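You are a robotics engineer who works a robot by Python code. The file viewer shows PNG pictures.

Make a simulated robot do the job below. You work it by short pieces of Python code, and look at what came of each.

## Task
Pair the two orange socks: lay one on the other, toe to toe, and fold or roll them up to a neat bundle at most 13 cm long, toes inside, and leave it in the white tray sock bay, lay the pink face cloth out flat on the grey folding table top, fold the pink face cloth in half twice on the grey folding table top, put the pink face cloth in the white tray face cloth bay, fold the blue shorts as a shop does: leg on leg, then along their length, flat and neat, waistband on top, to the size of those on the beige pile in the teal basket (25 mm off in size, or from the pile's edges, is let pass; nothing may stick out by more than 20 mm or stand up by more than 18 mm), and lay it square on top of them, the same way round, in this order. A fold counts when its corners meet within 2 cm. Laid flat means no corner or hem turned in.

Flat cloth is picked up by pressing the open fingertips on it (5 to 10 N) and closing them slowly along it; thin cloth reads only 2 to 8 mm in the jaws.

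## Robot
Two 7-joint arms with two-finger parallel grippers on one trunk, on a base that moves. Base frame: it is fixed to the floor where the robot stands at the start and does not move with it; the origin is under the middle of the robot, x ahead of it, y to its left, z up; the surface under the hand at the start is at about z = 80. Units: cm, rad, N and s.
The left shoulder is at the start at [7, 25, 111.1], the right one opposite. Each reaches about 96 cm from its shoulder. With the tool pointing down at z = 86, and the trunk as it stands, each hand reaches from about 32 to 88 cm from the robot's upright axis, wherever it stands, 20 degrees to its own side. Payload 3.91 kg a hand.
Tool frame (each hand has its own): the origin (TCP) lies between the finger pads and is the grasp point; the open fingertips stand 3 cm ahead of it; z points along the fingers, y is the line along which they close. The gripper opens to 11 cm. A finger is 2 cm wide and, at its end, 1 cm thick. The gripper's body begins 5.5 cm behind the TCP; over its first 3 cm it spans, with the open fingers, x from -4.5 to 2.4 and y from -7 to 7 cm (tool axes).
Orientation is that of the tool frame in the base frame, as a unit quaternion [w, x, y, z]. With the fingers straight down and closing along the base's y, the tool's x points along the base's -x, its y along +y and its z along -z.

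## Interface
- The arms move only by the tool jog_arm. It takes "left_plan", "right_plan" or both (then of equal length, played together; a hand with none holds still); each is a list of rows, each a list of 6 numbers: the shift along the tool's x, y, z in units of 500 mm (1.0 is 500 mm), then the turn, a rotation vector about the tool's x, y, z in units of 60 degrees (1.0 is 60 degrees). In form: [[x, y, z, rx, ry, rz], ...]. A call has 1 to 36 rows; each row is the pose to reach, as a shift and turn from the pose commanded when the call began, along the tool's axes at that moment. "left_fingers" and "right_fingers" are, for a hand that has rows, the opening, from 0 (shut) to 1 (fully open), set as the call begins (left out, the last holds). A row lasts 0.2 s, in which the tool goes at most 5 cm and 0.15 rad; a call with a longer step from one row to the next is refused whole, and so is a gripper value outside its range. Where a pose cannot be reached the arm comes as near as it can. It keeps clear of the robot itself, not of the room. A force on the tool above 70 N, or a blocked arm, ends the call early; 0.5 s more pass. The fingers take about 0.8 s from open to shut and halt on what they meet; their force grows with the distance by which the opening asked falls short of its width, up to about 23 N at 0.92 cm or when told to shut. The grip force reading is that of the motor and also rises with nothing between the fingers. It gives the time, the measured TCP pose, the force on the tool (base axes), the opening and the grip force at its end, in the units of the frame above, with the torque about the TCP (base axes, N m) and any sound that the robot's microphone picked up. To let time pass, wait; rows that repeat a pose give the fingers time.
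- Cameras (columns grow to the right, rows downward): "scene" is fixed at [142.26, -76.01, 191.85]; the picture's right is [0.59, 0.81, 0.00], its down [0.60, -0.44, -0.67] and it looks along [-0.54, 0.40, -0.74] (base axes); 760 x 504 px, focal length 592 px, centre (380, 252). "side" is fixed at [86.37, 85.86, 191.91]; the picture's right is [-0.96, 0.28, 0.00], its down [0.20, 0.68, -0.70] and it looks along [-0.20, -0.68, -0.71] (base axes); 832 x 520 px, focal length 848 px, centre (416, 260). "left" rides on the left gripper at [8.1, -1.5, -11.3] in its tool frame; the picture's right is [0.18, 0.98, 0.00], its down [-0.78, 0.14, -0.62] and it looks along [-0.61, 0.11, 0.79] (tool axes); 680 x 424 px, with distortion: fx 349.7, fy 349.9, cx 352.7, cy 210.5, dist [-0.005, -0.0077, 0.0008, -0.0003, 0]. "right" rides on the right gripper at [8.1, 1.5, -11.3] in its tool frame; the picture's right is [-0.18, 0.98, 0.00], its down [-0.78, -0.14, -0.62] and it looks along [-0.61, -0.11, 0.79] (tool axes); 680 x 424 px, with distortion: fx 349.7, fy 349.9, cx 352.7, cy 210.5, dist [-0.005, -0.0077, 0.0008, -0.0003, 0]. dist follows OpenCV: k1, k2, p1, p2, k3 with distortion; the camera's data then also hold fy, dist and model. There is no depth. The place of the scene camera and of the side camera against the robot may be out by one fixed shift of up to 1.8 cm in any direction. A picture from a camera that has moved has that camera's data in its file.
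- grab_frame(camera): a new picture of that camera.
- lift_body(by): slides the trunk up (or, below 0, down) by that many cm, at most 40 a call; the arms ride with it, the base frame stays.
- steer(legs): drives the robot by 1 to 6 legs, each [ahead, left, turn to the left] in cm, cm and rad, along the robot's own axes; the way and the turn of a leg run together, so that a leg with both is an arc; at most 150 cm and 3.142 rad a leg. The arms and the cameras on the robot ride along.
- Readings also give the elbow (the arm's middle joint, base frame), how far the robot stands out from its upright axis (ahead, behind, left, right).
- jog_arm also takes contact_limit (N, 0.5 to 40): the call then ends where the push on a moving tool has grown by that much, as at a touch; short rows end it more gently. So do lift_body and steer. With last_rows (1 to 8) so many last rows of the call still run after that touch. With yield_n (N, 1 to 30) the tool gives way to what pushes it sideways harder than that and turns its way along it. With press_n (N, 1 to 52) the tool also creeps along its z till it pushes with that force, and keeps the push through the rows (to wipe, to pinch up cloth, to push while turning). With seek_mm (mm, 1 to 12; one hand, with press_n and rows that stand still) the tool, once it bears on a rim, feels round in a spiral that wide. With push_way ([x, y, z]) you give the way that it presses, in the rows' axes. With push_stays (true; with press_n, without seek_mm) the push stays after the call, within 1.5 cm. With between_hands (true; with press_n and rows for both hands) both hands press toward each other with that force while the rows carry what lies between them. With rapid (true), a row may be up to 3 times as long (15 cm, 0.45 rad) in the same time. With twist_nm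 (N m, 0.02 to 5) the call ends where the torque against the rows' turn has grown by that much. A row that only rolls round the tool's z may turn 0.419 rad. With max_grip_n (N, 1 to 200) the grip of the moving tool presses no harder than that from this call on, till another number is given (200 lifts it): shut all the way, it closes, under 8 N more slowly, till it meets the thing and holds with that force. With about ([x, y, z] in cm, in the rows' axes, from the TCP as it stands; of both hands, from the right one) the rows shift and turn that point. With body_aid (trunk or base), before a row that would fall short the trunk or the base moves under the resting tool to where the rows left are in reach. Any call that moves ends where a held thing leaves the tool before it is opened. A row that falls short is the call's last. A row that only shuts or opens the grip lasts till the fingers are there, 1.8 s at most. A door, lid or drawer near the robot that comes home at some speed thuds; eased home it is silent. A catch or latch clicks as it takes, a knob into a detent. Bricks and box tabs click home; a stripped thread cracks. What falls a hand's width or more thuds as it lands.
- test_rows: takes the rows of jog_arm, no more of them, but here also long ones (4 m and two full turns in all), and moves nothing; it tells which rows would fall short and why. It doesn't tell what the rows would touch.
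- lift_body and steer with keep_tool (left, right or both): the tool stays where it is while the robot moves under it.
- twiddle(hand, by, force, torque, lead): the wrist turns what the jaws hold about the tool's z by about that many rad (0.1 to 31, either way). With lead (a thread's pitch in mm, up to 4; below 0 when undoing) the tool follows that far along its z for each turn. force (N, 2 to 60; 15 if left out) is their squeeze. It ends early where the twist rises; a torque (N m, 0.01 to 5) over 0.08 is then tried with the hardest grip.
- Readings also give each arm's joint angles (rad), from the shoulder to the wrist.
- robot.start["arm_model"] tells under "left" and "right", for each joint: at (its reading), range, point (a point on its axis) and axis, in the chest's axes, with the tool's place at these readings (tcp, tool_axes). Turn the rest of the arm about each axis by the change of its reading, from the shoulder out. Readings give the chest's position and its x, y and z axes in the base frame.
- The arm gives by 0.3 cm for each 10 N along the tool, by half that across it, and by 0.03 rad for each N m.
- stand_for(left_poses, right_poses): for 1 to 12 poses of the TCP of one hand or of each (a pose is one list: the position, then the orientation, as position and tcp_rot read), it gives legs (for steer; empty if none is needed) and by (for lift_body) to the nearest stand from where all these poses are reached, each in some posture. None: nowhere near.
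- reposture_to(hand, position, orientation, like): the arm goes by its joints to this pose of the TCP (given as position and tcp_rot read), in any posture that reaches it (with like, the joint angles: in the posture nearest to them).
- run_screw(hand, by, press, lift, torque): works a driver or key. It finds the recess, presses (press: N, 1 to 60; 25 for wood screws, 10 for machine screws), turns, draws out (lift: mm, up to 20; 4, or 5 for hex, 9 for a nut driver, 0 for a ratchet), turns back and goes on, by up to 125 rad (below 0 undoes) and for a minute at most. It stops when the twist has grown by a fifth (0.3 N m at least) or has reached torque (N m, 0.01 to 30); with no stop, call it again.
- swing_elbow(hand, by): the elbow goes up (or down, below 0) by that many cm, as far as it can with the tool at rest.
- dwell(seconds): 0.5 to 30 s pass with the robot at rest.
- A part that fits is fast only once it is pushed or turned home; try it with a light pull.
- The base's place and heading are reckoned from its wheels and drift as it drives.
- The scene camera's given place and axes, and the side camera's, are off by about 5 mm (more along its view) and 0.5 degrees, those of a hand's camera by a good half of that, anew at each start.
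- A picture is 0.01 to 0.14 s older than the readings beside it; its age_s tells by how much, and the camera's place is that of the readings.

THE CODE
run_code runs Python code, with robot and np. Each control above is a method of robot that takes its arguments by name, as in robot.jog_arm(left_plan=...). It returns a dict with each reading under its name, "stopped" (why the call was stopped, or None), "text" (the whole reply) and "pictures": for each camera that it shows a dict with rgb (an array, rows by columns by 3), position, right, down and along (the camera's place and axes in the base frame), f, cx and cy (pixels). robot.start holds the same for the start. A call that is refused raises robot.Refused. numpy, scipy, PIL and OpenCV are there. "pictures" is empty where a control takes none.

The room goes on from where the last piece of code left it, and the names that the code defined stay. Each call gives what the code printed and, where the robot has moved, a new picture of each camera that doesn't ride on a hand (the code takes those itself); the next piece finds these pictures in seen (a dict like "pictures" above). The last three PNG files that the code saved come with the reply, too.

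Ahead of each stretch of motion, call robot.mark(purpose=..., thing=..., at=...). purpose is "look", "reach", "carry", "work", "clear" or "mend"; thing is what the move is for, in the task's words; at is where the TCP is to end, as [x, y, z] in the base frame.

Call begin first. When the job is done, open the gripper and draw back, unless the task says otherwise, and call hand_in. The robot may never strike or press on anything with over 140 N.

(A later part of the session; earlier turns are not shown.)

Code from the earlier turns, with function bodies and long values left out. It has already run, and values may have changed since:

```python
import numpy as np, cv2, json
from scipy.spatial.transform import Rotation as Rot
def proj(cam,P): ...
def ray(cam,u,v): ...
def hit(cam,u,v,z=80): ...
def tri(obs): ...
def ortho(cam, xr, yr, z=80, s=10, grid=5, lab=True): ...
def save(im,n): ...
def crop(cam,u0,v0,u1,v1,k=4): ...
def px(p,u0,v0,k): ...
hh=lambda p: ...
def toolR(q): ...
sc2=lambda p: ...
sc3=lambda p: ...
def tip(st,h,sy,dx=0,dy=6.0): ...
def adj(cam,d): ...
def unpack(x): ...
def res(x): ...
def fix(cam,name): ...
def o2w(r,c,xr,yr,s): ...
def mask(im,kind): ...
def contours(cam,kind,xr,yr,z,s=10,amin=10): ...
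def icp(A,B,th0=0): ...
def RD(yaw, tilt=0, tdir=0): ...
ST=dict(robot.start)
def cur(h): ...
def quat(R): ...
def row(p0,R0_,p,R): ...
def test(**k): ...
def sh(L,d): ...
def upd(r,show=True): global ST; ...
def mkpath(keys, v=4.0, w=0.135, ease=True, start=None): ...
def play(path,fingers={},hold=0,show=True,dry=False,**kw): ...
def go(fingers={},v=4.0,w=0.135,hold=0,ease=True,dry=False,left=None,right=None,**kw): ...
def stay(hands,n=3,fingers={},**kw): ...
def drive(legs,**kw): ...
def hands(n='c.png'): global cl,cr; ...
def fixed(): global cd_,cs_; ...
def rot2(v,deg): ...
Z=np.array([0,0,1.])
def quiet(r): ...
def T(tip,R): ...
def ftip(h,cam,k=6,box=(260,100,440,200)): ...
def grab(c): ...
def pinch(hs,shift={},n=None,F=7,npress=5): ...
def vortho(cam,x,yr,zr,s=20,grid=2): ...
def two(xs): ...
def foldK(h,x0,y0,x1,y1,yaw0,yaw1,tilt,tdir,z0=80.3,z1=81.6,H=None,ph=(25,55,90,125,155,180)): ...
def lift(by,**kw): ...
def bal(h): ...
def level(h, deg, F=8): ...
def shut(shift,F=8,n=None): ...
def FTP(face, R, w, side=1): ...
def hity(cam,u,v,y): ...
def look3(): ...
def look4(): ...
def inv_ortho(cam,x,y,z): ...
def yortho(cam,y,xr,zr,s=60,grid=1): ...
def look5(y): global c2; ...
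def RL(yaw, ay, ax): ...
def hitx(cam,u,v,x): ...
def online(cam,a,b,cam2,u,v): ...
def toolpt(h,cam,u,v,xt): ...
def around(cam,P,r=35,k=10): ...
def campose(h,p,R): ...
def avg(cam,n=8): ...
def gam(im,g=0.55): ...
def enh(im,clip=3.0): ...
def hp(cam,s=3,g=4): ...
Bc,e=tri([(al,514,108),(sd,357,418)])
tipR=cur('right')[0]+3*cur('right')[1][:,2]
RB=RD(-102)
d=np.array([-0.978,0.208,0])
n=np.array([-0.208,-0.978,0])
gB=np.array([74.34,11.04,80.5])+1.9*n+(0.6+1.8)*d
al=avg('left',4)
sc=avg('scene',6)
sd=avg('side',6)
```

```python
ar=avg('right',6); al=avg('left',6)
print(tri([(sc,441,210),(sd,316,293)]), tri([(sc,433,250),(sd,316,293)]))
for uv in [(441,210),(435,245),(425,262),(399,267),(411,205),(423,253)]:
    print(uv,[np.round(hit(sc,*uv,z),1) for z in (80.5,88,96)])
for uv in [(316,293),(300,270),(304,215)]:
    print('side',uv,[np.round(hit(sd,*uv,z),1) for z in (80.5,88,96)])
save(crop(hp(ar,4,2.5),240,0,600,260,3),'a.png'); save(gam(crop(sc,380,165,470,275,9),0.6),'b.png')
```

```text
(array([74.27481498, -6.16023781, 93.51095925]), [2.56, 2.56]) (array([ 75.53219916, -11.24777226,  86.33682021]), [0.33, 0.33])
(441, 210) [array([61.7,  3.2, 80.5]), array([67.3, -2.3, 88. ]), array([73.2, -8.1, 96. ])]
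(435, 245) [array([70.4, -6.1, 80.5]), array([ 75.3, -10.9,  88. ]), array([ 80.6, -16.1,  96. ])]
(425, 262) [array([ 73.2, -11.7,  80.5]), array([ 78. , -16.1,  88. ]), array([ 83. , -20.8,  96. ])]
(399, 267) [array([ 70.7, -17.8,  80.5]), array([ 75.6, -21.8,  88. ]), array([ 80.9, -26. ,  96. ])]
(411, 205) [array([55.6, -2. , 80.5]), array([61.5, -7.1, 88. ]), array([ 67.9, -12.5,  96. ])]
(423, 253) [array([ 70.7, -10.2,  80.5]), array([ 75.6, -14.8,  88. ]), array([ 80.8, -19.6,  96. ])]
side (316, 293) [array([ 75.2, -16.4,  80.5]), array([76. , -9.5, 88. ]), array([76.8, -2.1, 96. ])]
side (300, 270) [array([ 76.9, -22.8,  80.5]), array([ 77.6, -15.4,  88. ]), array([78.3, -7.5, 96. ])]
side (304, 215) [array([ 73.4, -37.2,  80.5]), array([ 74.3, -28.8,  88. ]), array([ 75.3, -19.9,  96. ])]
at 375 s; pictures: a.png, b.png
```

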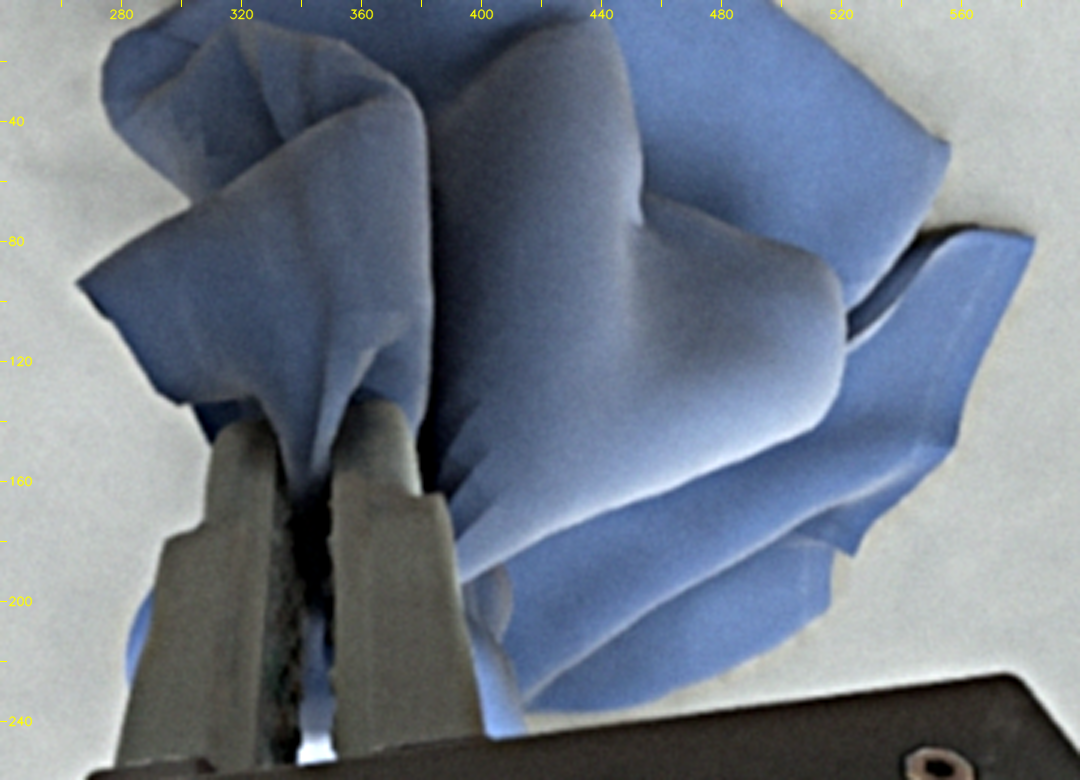

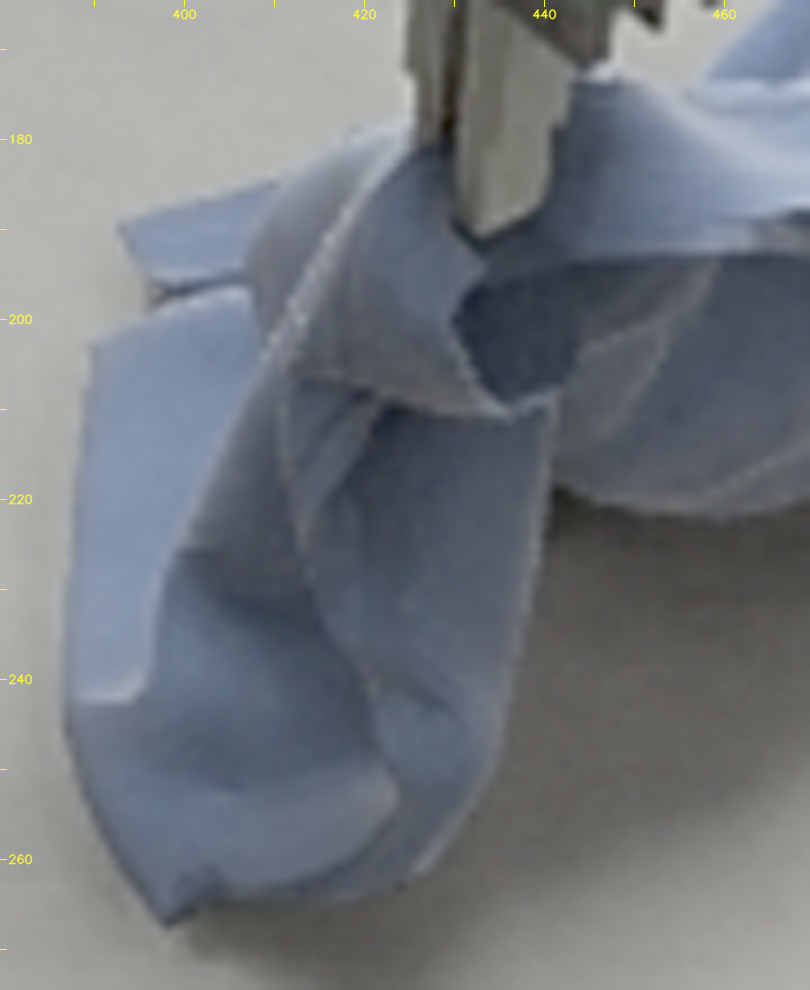

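```python
print(tri([(ar,266,94),(sc,435,210)]), tri([(ar,266,94),(sc,435,210),(sd,303,222)]))
print(tri([(ar,372,30),(sc,411,206)]))
print(tri([(ar,274,28),(sc,425,262)]), tri([(ar,320,8),(sc,423,253)]))
print('hems',tri([(ar,584,79),(sc,393,189)]),tri([(ar,556,48),(sc,389,203)]),hit(sd,488,400,80.4),hit(sd,492,346,80.4))
print(cur('right')[0],cur('left')[0])
save(crop(hp(sc,2,2),400,140,520,270,8),'a.png'); save(gam(crop(al,100,0,420,260,3),0.6),'b.png'); save(gam(crop(sd,290,190,380,330,7),0.6),'d.png')
```

```text
(array([ 76.6767763 , -13.26673411, 101.77605071]), [0.02, 0.02]) (array([ 76.50177155, -12.9245411 , 101.17794376]), [0.39, 0.22, 0.31])
(array([ 70.87363616, -14.8810905 ,  99.40943753]), [0.15, 0.15])
(array([ 78.11161412, -14.94247885,  87.7338222 ]), [1.01, 1.01]) (array([ 74.82126035, -14.42598379,  87.00977127]), [0.29, 0.29])
hems (array([49.39927473, -3.13661257, 82.28507018]), [0.2, 0.2]) (array([52.18044232, -6.4697485 , 81.11240417]), [0.28, 0.28]) [53.73564061 13.3434135  80.4       ] [49.45781201  3.26093796 80.4       ]
[ 72.92 -10.68 107.84] [ 72.95   8.96 107.83]
at 375 s; pictures: a.png, b.png, d.png
```

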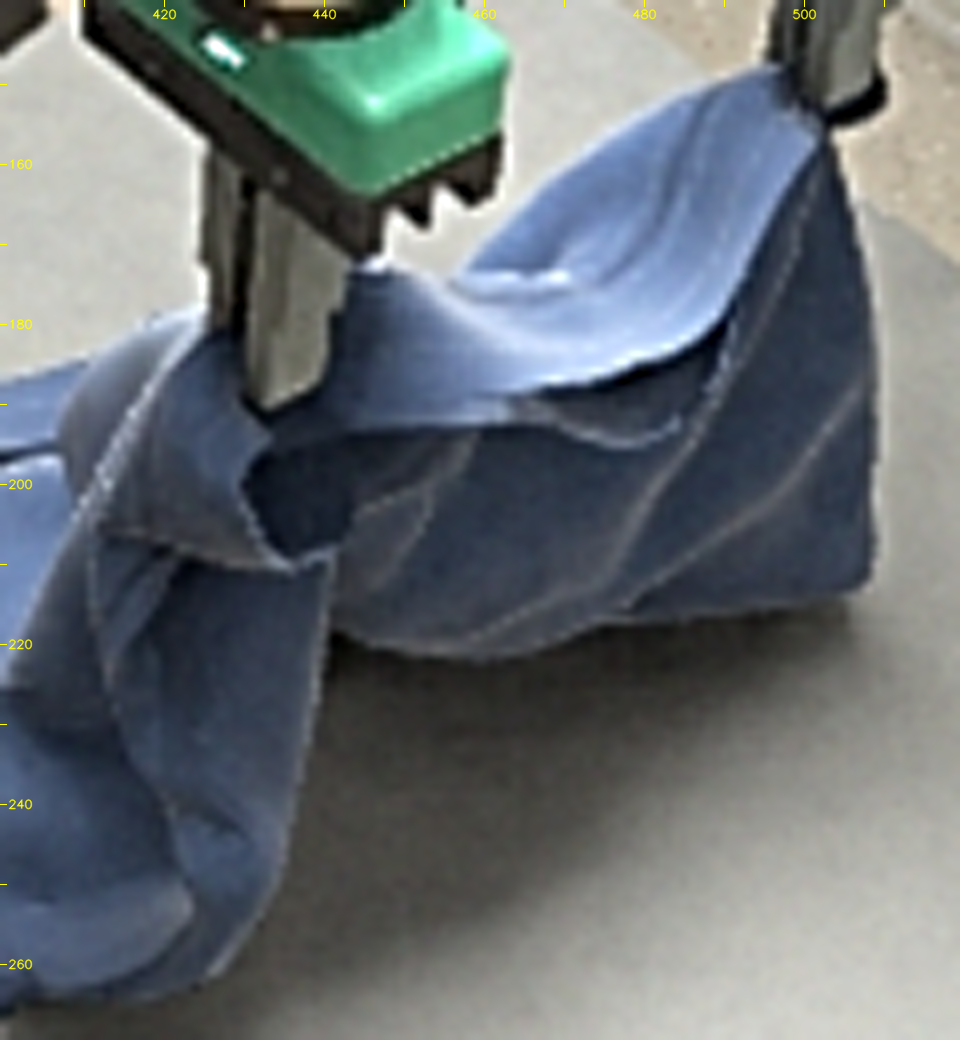

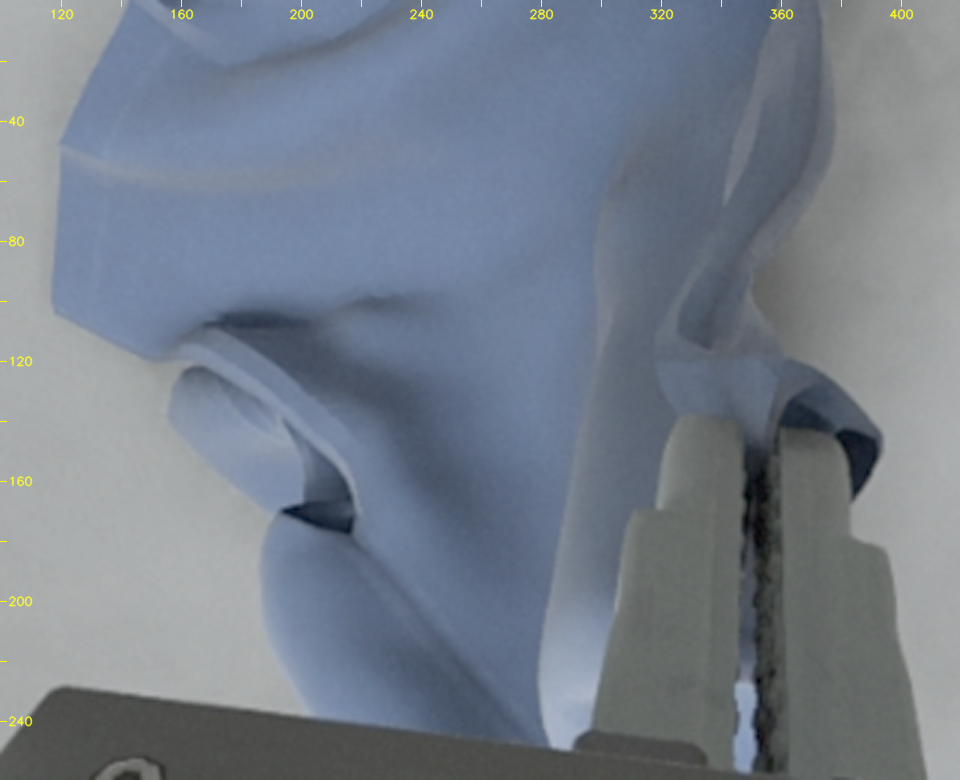

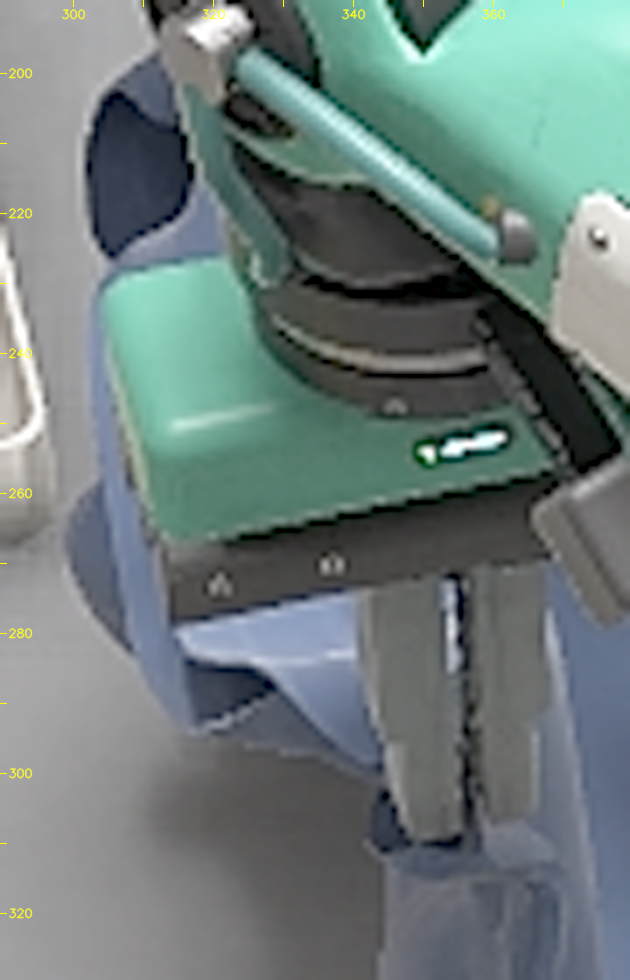

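```python
robot.mark(purpose='work',thing='blue shorts',at=[80,19,133])
L=[T((75,13.5,116),RD(-90,15,0)),T((80,19,131),RD(-90,35,0))]
Rk=[T((75,-10,116),RD(-270,15,0)),T((80,-7.5,131),RD(-270,35,0))]
r=go(left=L,right=Rk,dry=True)
if 'every row' in r['text']:
    go(left=L,right=Rk,v=3.2,hold=3)
    hands(); sc=avg('scene',4); sd=avg('side',4)
    save(crop(hp(sc,3,2.5),420,40,640,300,4),'a.png'); save(crop(hp(sd,3,2.5),180,80,480,450,3),'b.png')
```

```text
9 rows: every row is in reach
t=378.1 stopped=None
 left p=[78.16, 18.52, 133.42] F=[-0.3, -13.5, -0.2] w=0.38 g=23.5
 right p=[78.06, -7.11, 133.38] F=[-0.1, 13.0, -2.0] w=0.6 g=13.1
  note: ["left joints allow a turn about the tool's z of: [2.269, -4.014]", "right joints allow a turn about the tool's z of: [0.524, -5.411]"]
at 380 s; pictures: scene, side, c.png, a.png, b.png
```

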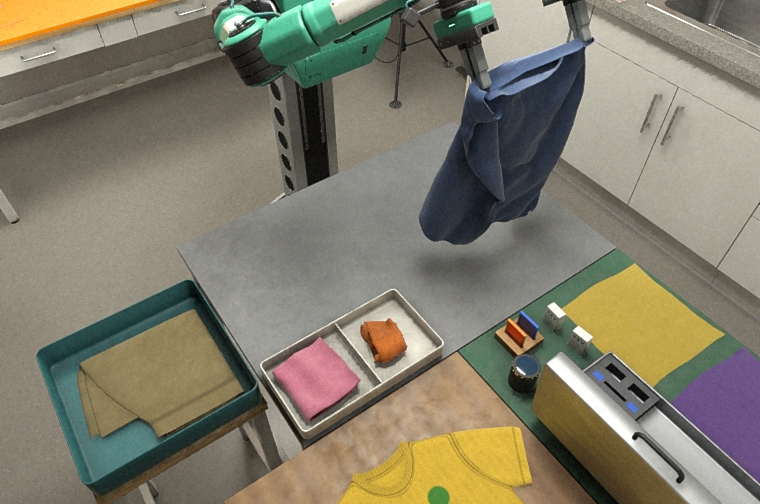

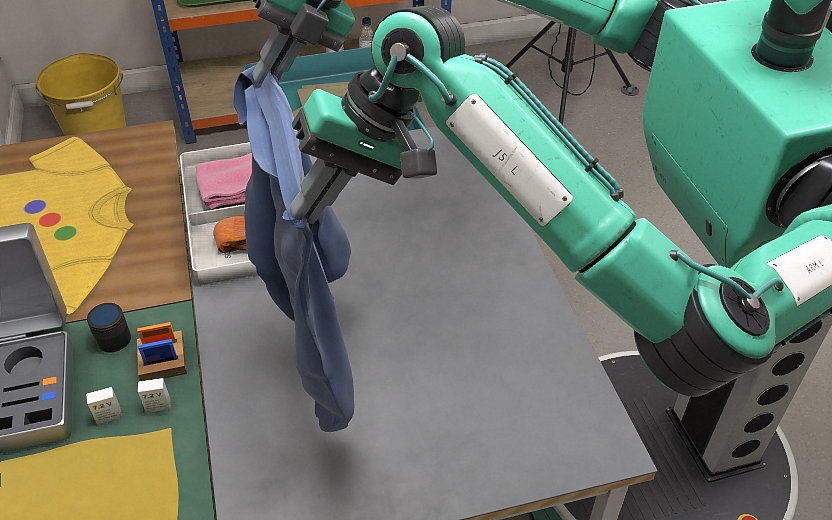

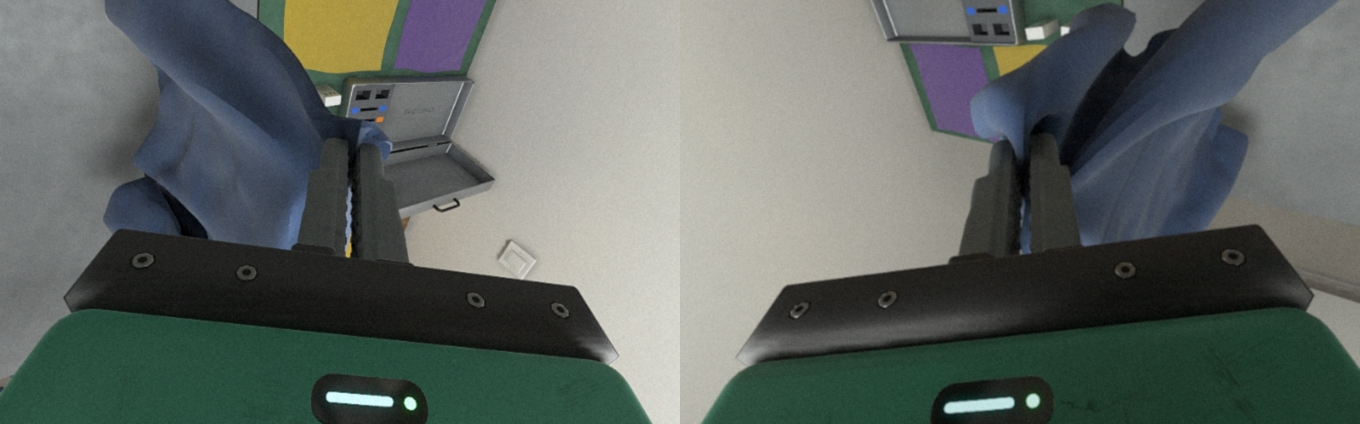

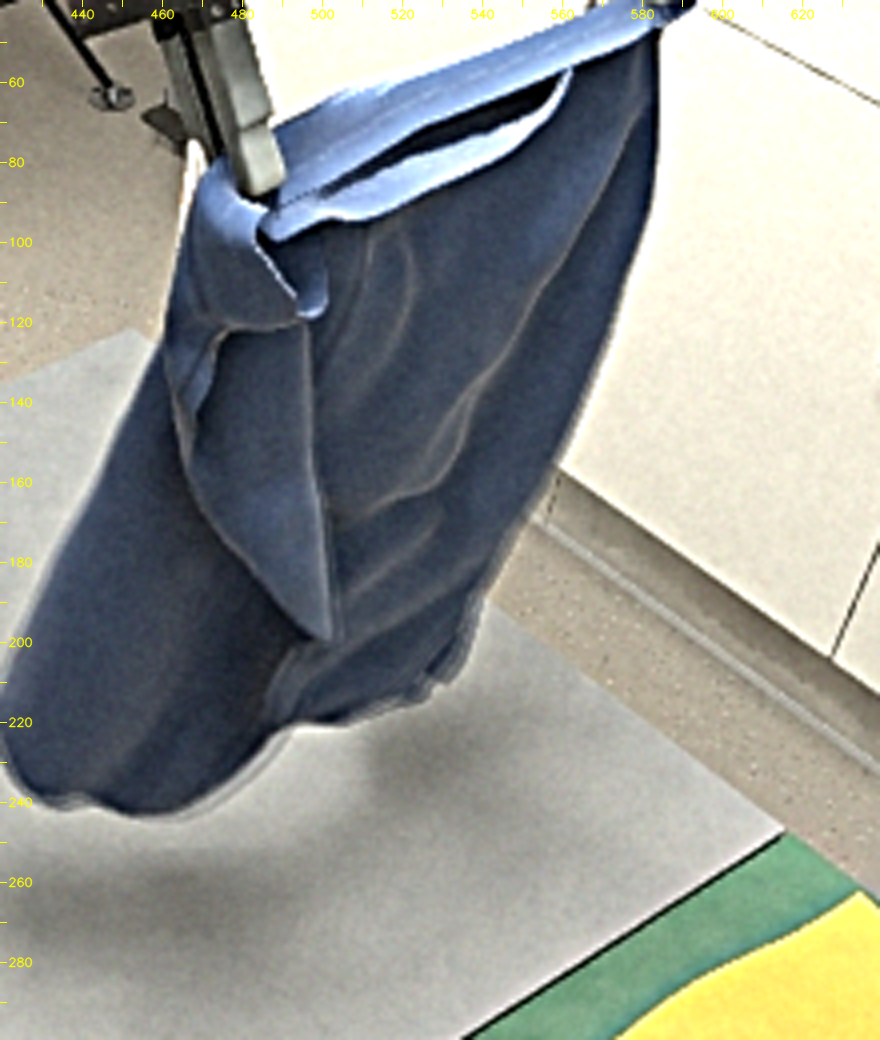

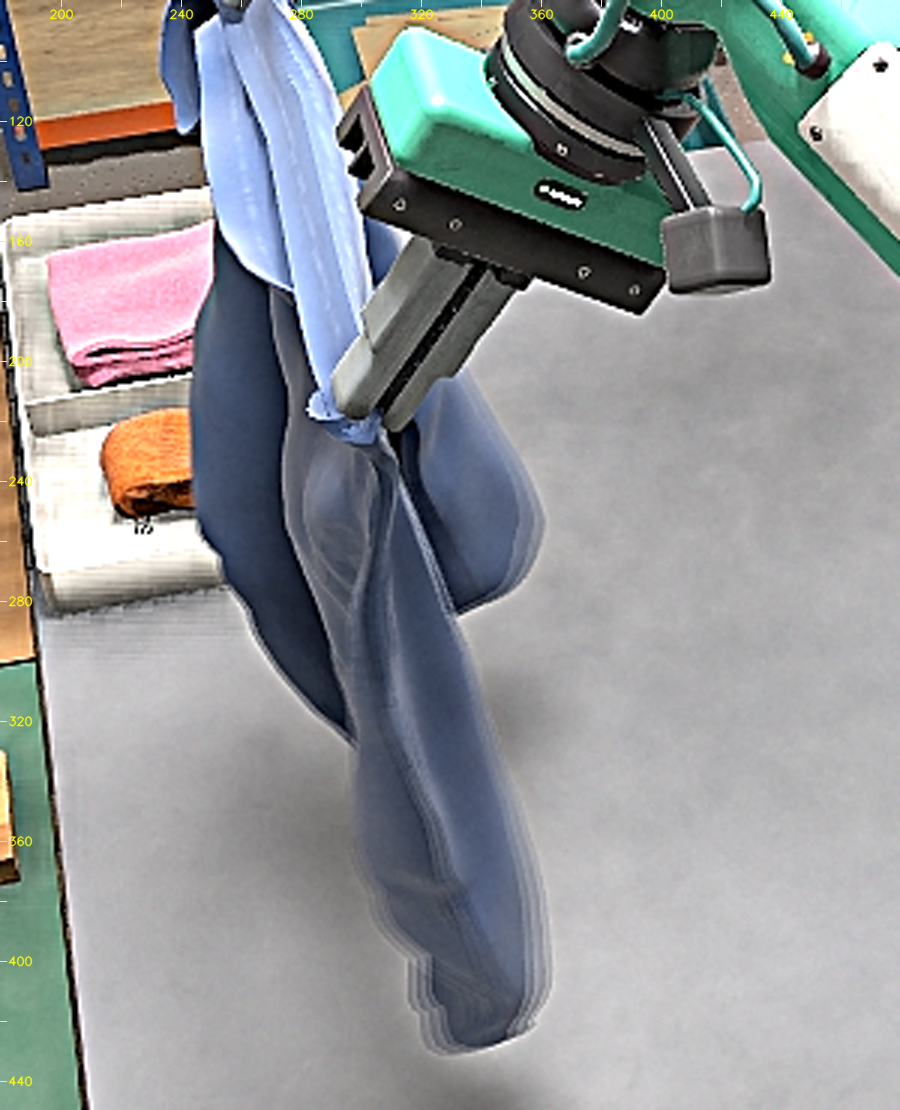

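```python
go(left=[T((80,17.7,131),RD(-90,35,0))],right=[T((80,-7.0,131),RD(-270,35,0))],v=0.8,hold=3)
hands(); sc=grab('scene'); sd=grab('side'); sc=avg('scene',3); sd=avg('side',3)
save(gam(crop(sc,405,25,605,255,5),0.55),'a.png'); save(gam(crop(sd,215,50,395,450,3),0.55),'b.png')
```

```text
t=385.5 stopped=None
 left p=[78.26, 17.64, 133.32] F=[-0.4, -1.8, -0.2] w=0.38 g=22.3
 right p=[78.21, -7.16, 133.31] F=[0.4, 1.7, -2.0] w=0.55 g=22.7
  note: ["left joints allow a turn about the tool's z of: [2.269, -3.84]", "right joints allow a turn about the tool's z of: [0.524, -5.411]"]
at 387 s; pictures: scene, side, c.png, a.png, b.png
```

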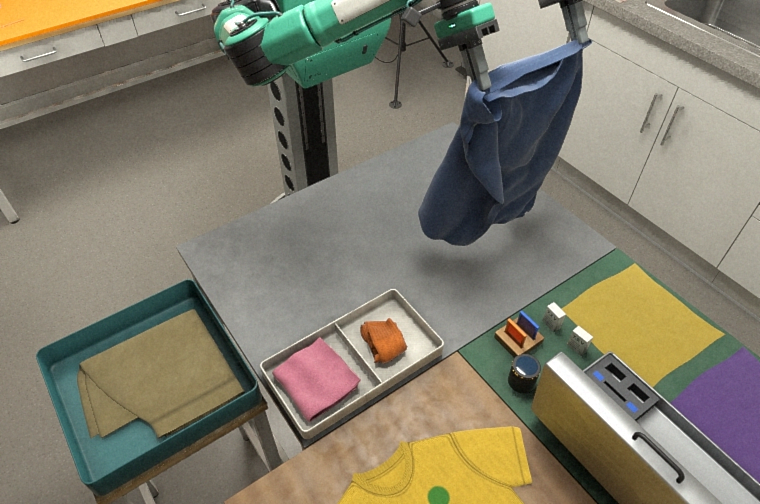

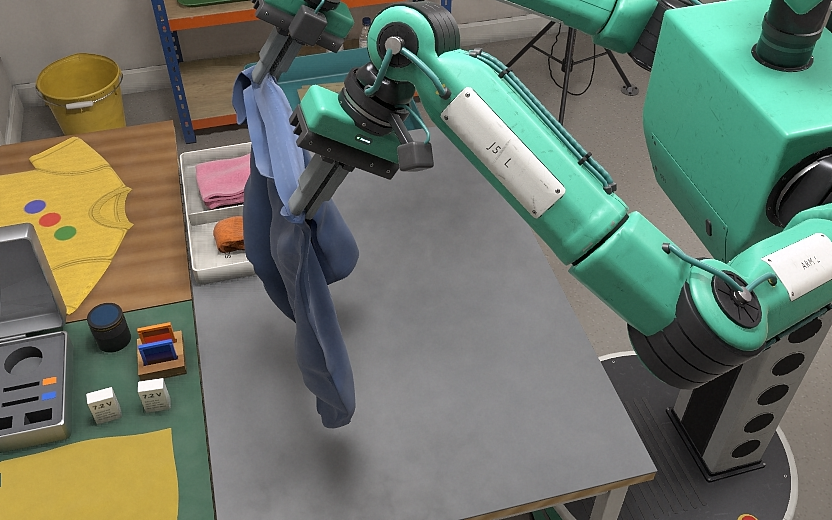

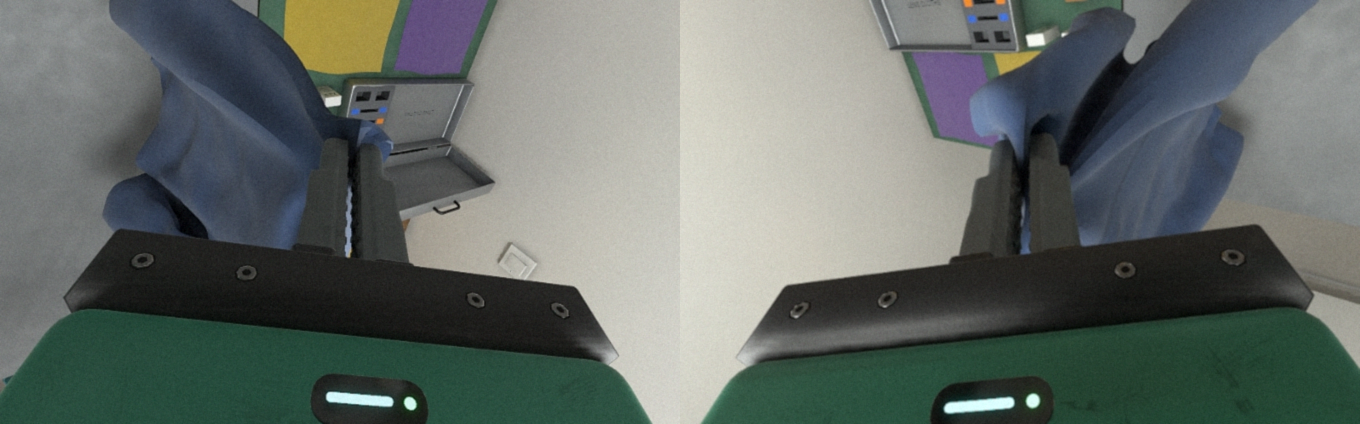

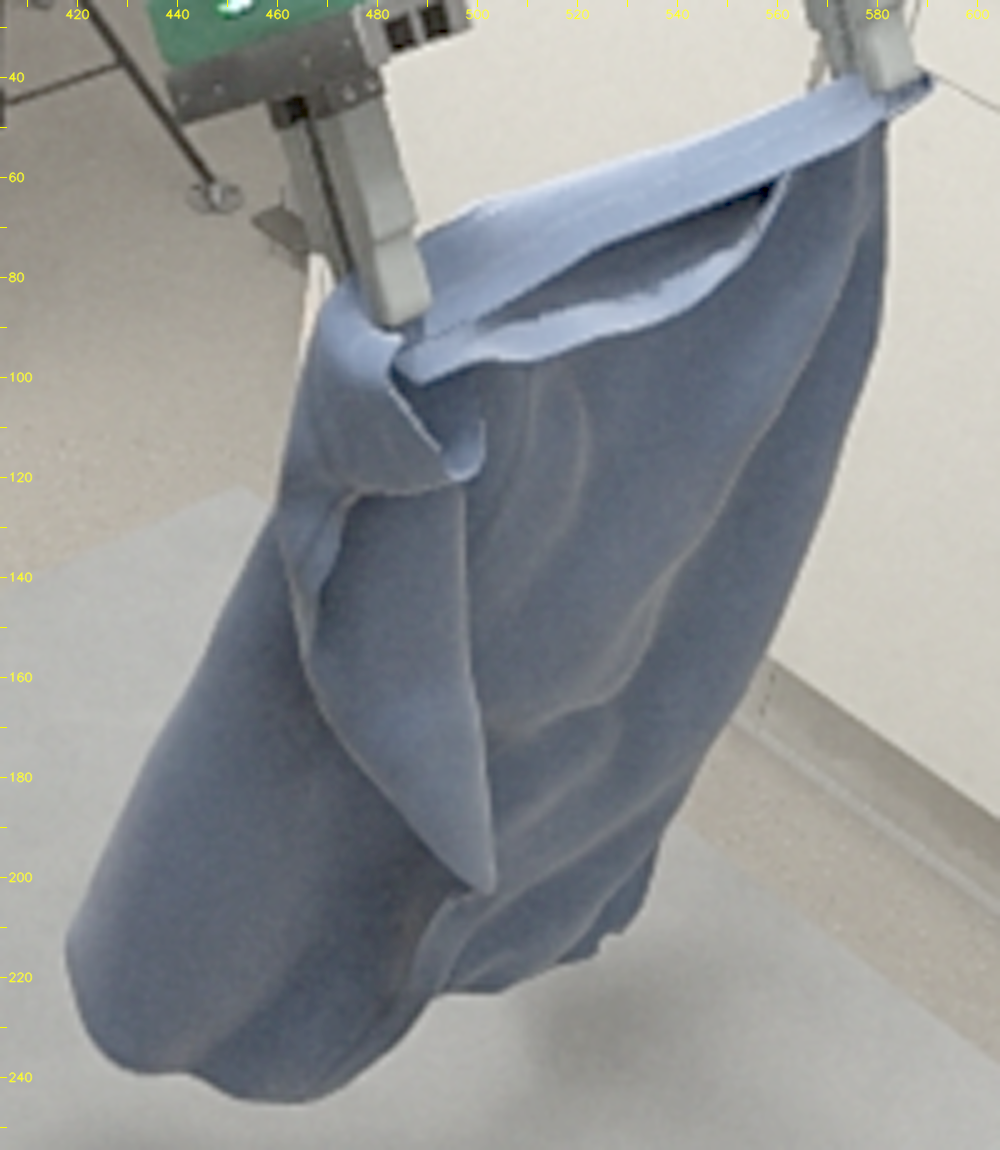

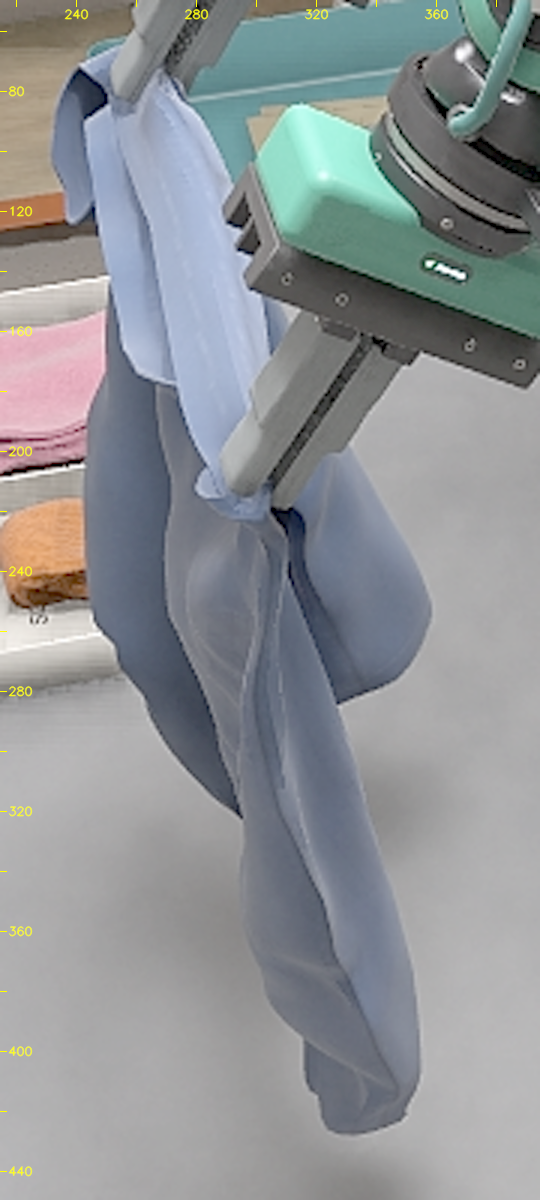

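```python
al=grab('left'); ar=grab('right'); sc=grab('scene'); sd=grab('side')
print('corner C',tri([(sc,496,121),(sd,239,123)]))
print('flap tip',tri([(sc,502,202),(sd,246,256)]),tri([(sc,502,202),(sd,294,320)]))
print('right bulge',tri([(sc,418,213),(sd,358,250)]))
print('left low',tri([(sc,530,210),(sd,335,427)]),tri([(sc,535,200),(sd,335,427)]))
for uv in [(502,202),(418,213),(437,239),(463,245),(490,224),(505,223),(523,215),(534,205)]:
    print(uv,[np.round(hitx(sc,*uv,x),1) for x in (76,80,84)])
save(gam(crop(al,80,0,420,260,3),0.6),'a.png'); save(gam(crop(ar,270,0,660,260,3),0.6),'b.png')
```

```text
corner C (array([ 83.45897095,  -6.61586981, 125.55793079]), [0.1, 0.1])
flap tip (array([ 85.86226991,  -3.20664463, 105.35719089]), [0.09, 0.09]) (array([80.83360135,  3.52627855, 97.55396914]), [0.27, 0.27])
right bulge (array([ 68.56852744, -11.3241187 ,  93.72202312]), [0.44, 0.44])
left low (array([78.95994136, 16.25383523, 86.87570209]), [0.58, 0.58]) (array([78.91522928, 17.71283661, 89.23144695]), [0.33, 0.33])
(502, 202) [array([76. ,  9.3, 90.8]), array([80. ,  4.2, 96.8]), array([ 84. ,  -0.9, 102.7])]
(418, 213) [array([ 76. , -17.4, 102.8]), array([ 80., -21., 108.]), array([ 84. , -24.5, 113.3])]
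(437, 239) [array([ 76. , -11.2,  90.8]), array([ 80. , -15.1,  96.7]), array([ 84. , -19. , 102.7])]
(463, 245) [array([76. , -2.1, 82.8]), array([80. , -6.6, 89.3]), array([ 84. , -11.1,  95.7])]
(490, 224) [array([76. ,  6.5, 84.9]), array([80. ,  1.5, 91.3]), array([84. , -3.5, 97.6])]
(505, 223) [array([76. , 12.3, 81.7]), array([80. ,  7. , 88.3]), array([84. ,  1.7, 94.8])]
(523, 215) [array([76. , 19.1, 80.6]), array([80. , 13.3, 87.2]), array([84. ,  7.6, 93.8])]
(534, 205) [array([76. , 22.7, 82.1]), array([80. , 16.8, 88.6]), array([84. , 10.8, 95.1])]
at 387 s; pictures: a.png, b.png
```

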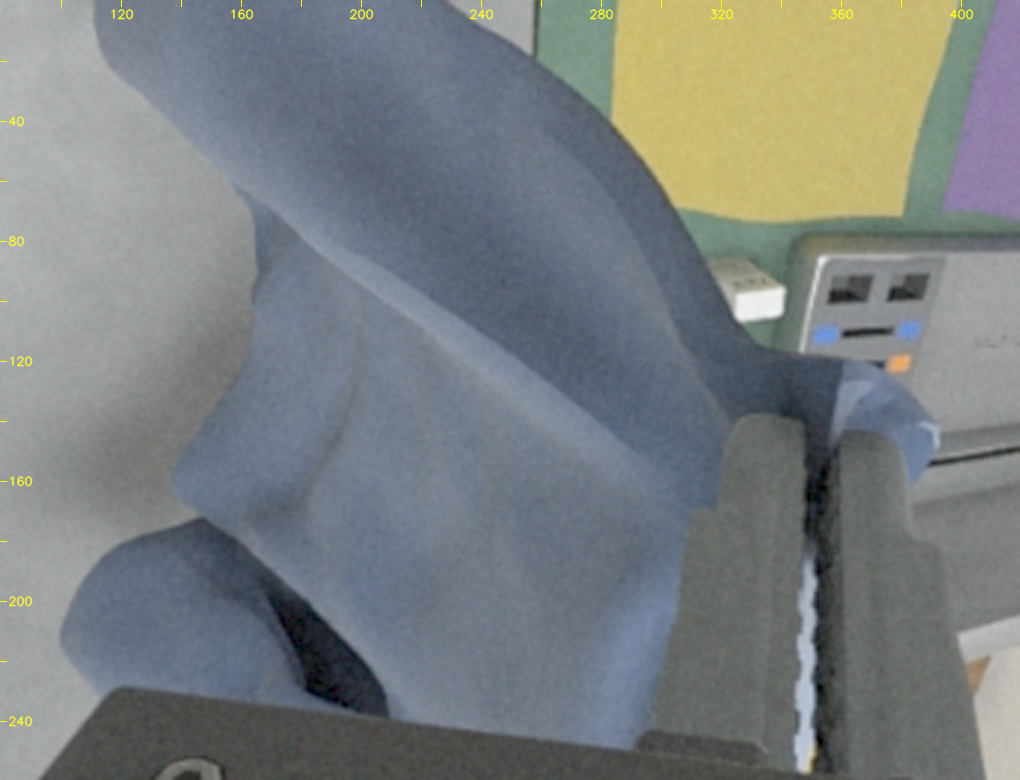

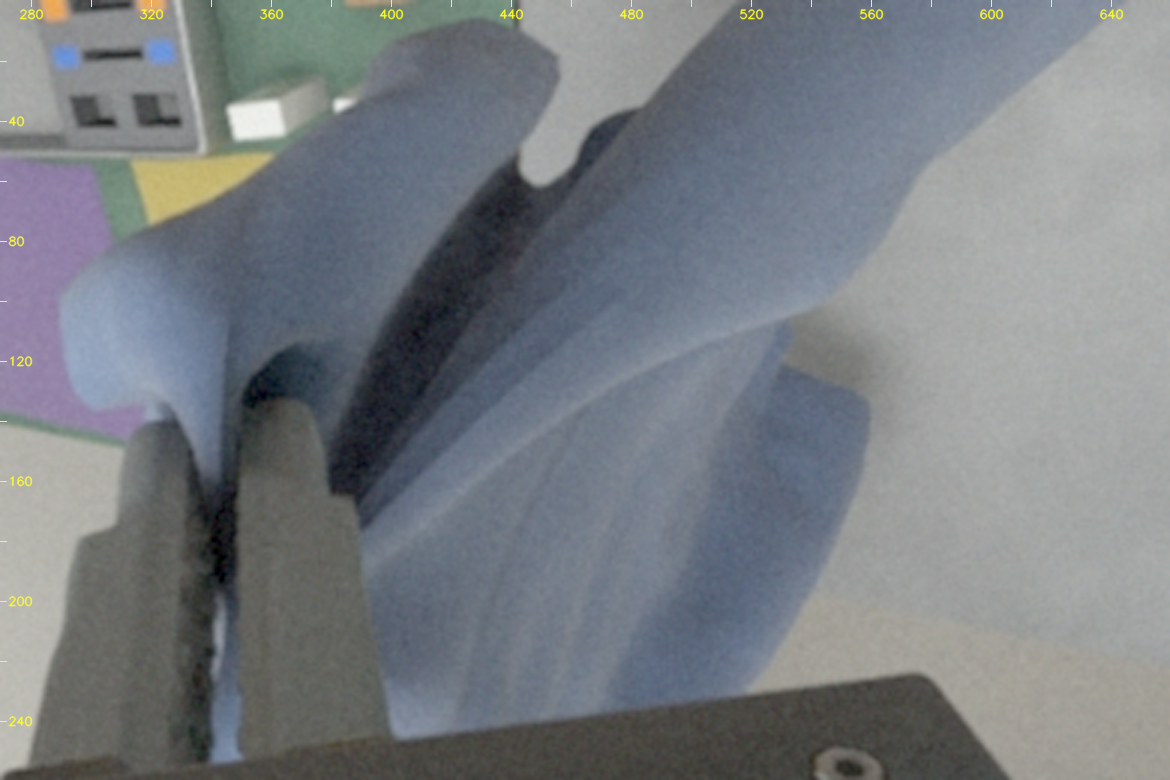

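```python
def layK(xs,zs,ys,leans,gap=24.6):
    L=[T((x,y+gap,z),RD(-90,l,0)) for x,z,y,l in zip(xs,zs,ys,leans)]
    R=[T((x,y,z),RD(-270,l,0)) for x,z,y,l in zip(xs,zs,ys,leans)]
    return L,R
L,Rk=layK([87,86,72,55,42,38.5],[129,124.5,113,98,86,83],[-7,-7,-4,-1,0.3,0.5],[42,45,40,30,20,15])
r=go(left=L,right=Rk,dry=True)
s=robot.stand_for(left_poses=[list(p)+list(np.roll(Rot.from_matrix(R).as_quat(),1)) for p,R in L],right_poses=[list(p)+list(np.roll(Rot.from_matrix(R).as_quat(),1)) for p,R in Rk]); print(s['text'])
```

```text
21 rows: left hand would fall short: row 17, 18, 19, 20, 21 (row 17: joint 4 at its end (1 is at the shoulder); short by 2.0 cm and 0.017 rad; the last pose is in reach with the trunk moved by 5.0 cm; with body_aid the robot looks for a place from which the rows are in reach)
right hand would fall short: row 15, 16, 17, 18, 19, 20, 21 (row 15: joint 6, 7 at its end (1 is at the shoulder); short by 2.0 cm and 0.017 rad; another posture of the arm reaches the last pose; with body_aid the robot looks for a place from which the rows are in reach)
legs: []
by: 20.0
at 387 s; pictures: scene, side
```

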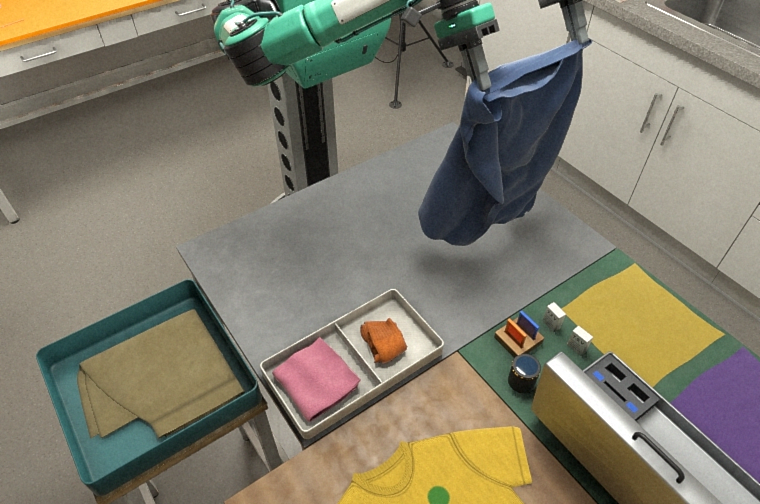

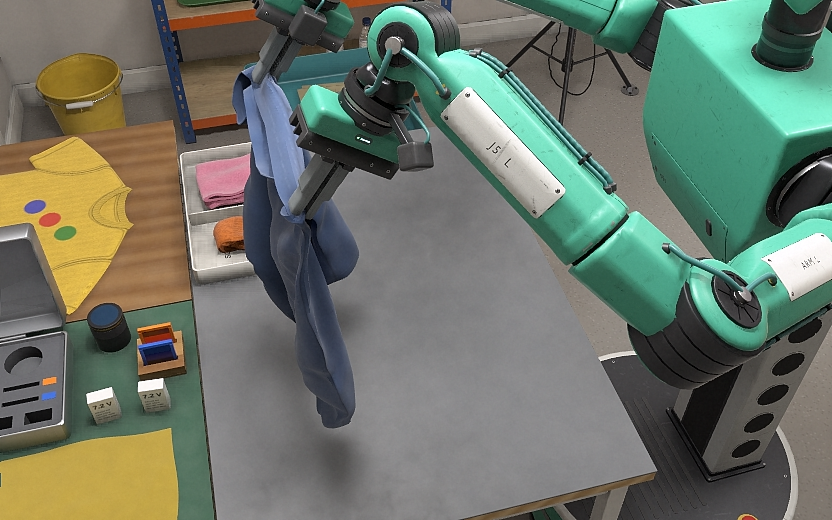

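```python
robot.mark(purpose='work',thing='blue shorts',at=[38,25,86])
drive([[-8,7,0]],keep_tool='both')
L,Rk=layK([86.5,72,55,42,38.5],[125,113,98,86,83],[-7,-4,-1,0.3,0.5],[45,40,30,20,15])
r=go(left=L,right=Rk,dry=True)
```

```text
t=390.3 stopped=None
 left p=[78.39, 17.59, 133.31] F=[-0.5, -2.1, -0.1] w=0.38 g=22.9
 right p=[78.33, -7.1, 133.32] F=[-0.4, 2.2, -2.3] w=0.55 g=22.8
[-2.64, 9.4, -0.011] [-1.92, 9.29, 118.49]
20 rows: every row is in reach
at 391 s; pictures: scene, side
```

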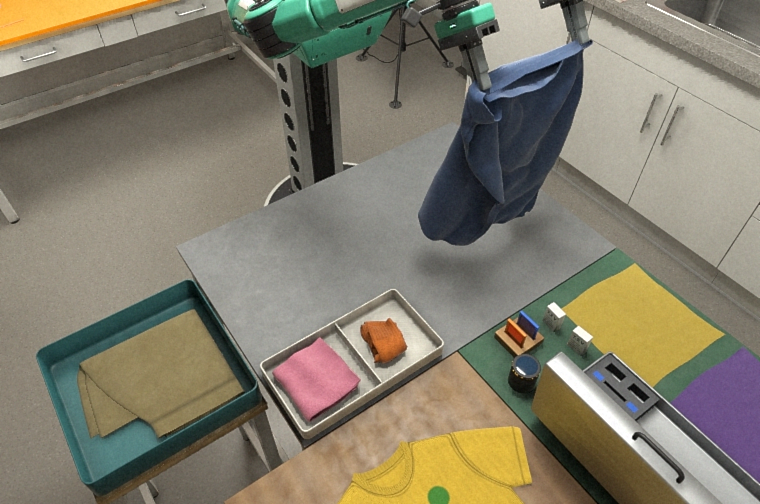

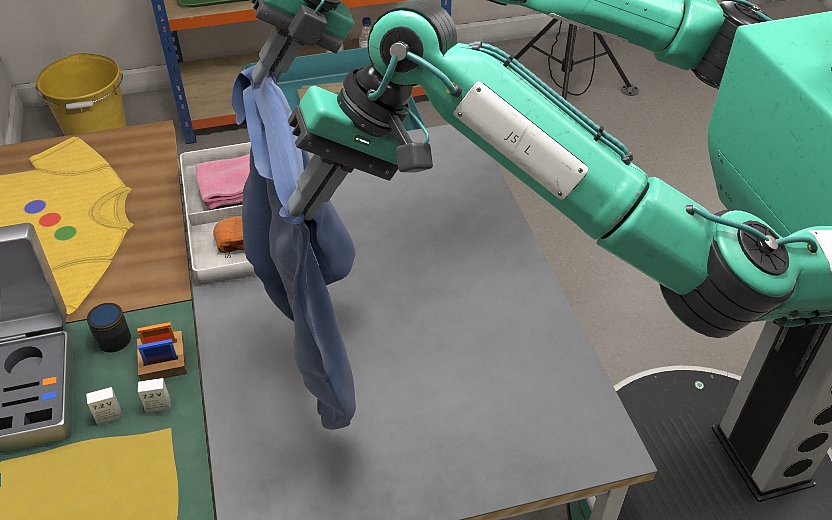

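```python
L,Rk=layK([86.5,72,55,41],[125,113,98,85.5],[-7,-4,-1,0.4],[45,40,30,20],gap=24.5)
go(left=L,right=Rk,v=3.0)
hands(); sc=avg('scene',4); sd=avg('side',4)
save(gam(crop(sc,340,90,580,300,4),0.6),'a.png'); save(gam(crop(sd,270,230,630,510,3),0.6),'b.png')
```

```text
t=397.7 stopped=None
 left p=[40.01, 24.96, 88.28] F=[0.2, -0.3, 0.3] w=0.35 g=23.0
 right p=[40.05, 0.39, 88.25] F=[0.1, 0.3, -0.9] w=0.55 g=23.2
  note: ["left joints allow a turn about the tool's z of: [3.491, -3.491]", "right joints allow a turn about the tool's z of: [0.175, -6.283]"]
at 398 s; pictures: scene, side, c.png, a.png, b.png
```

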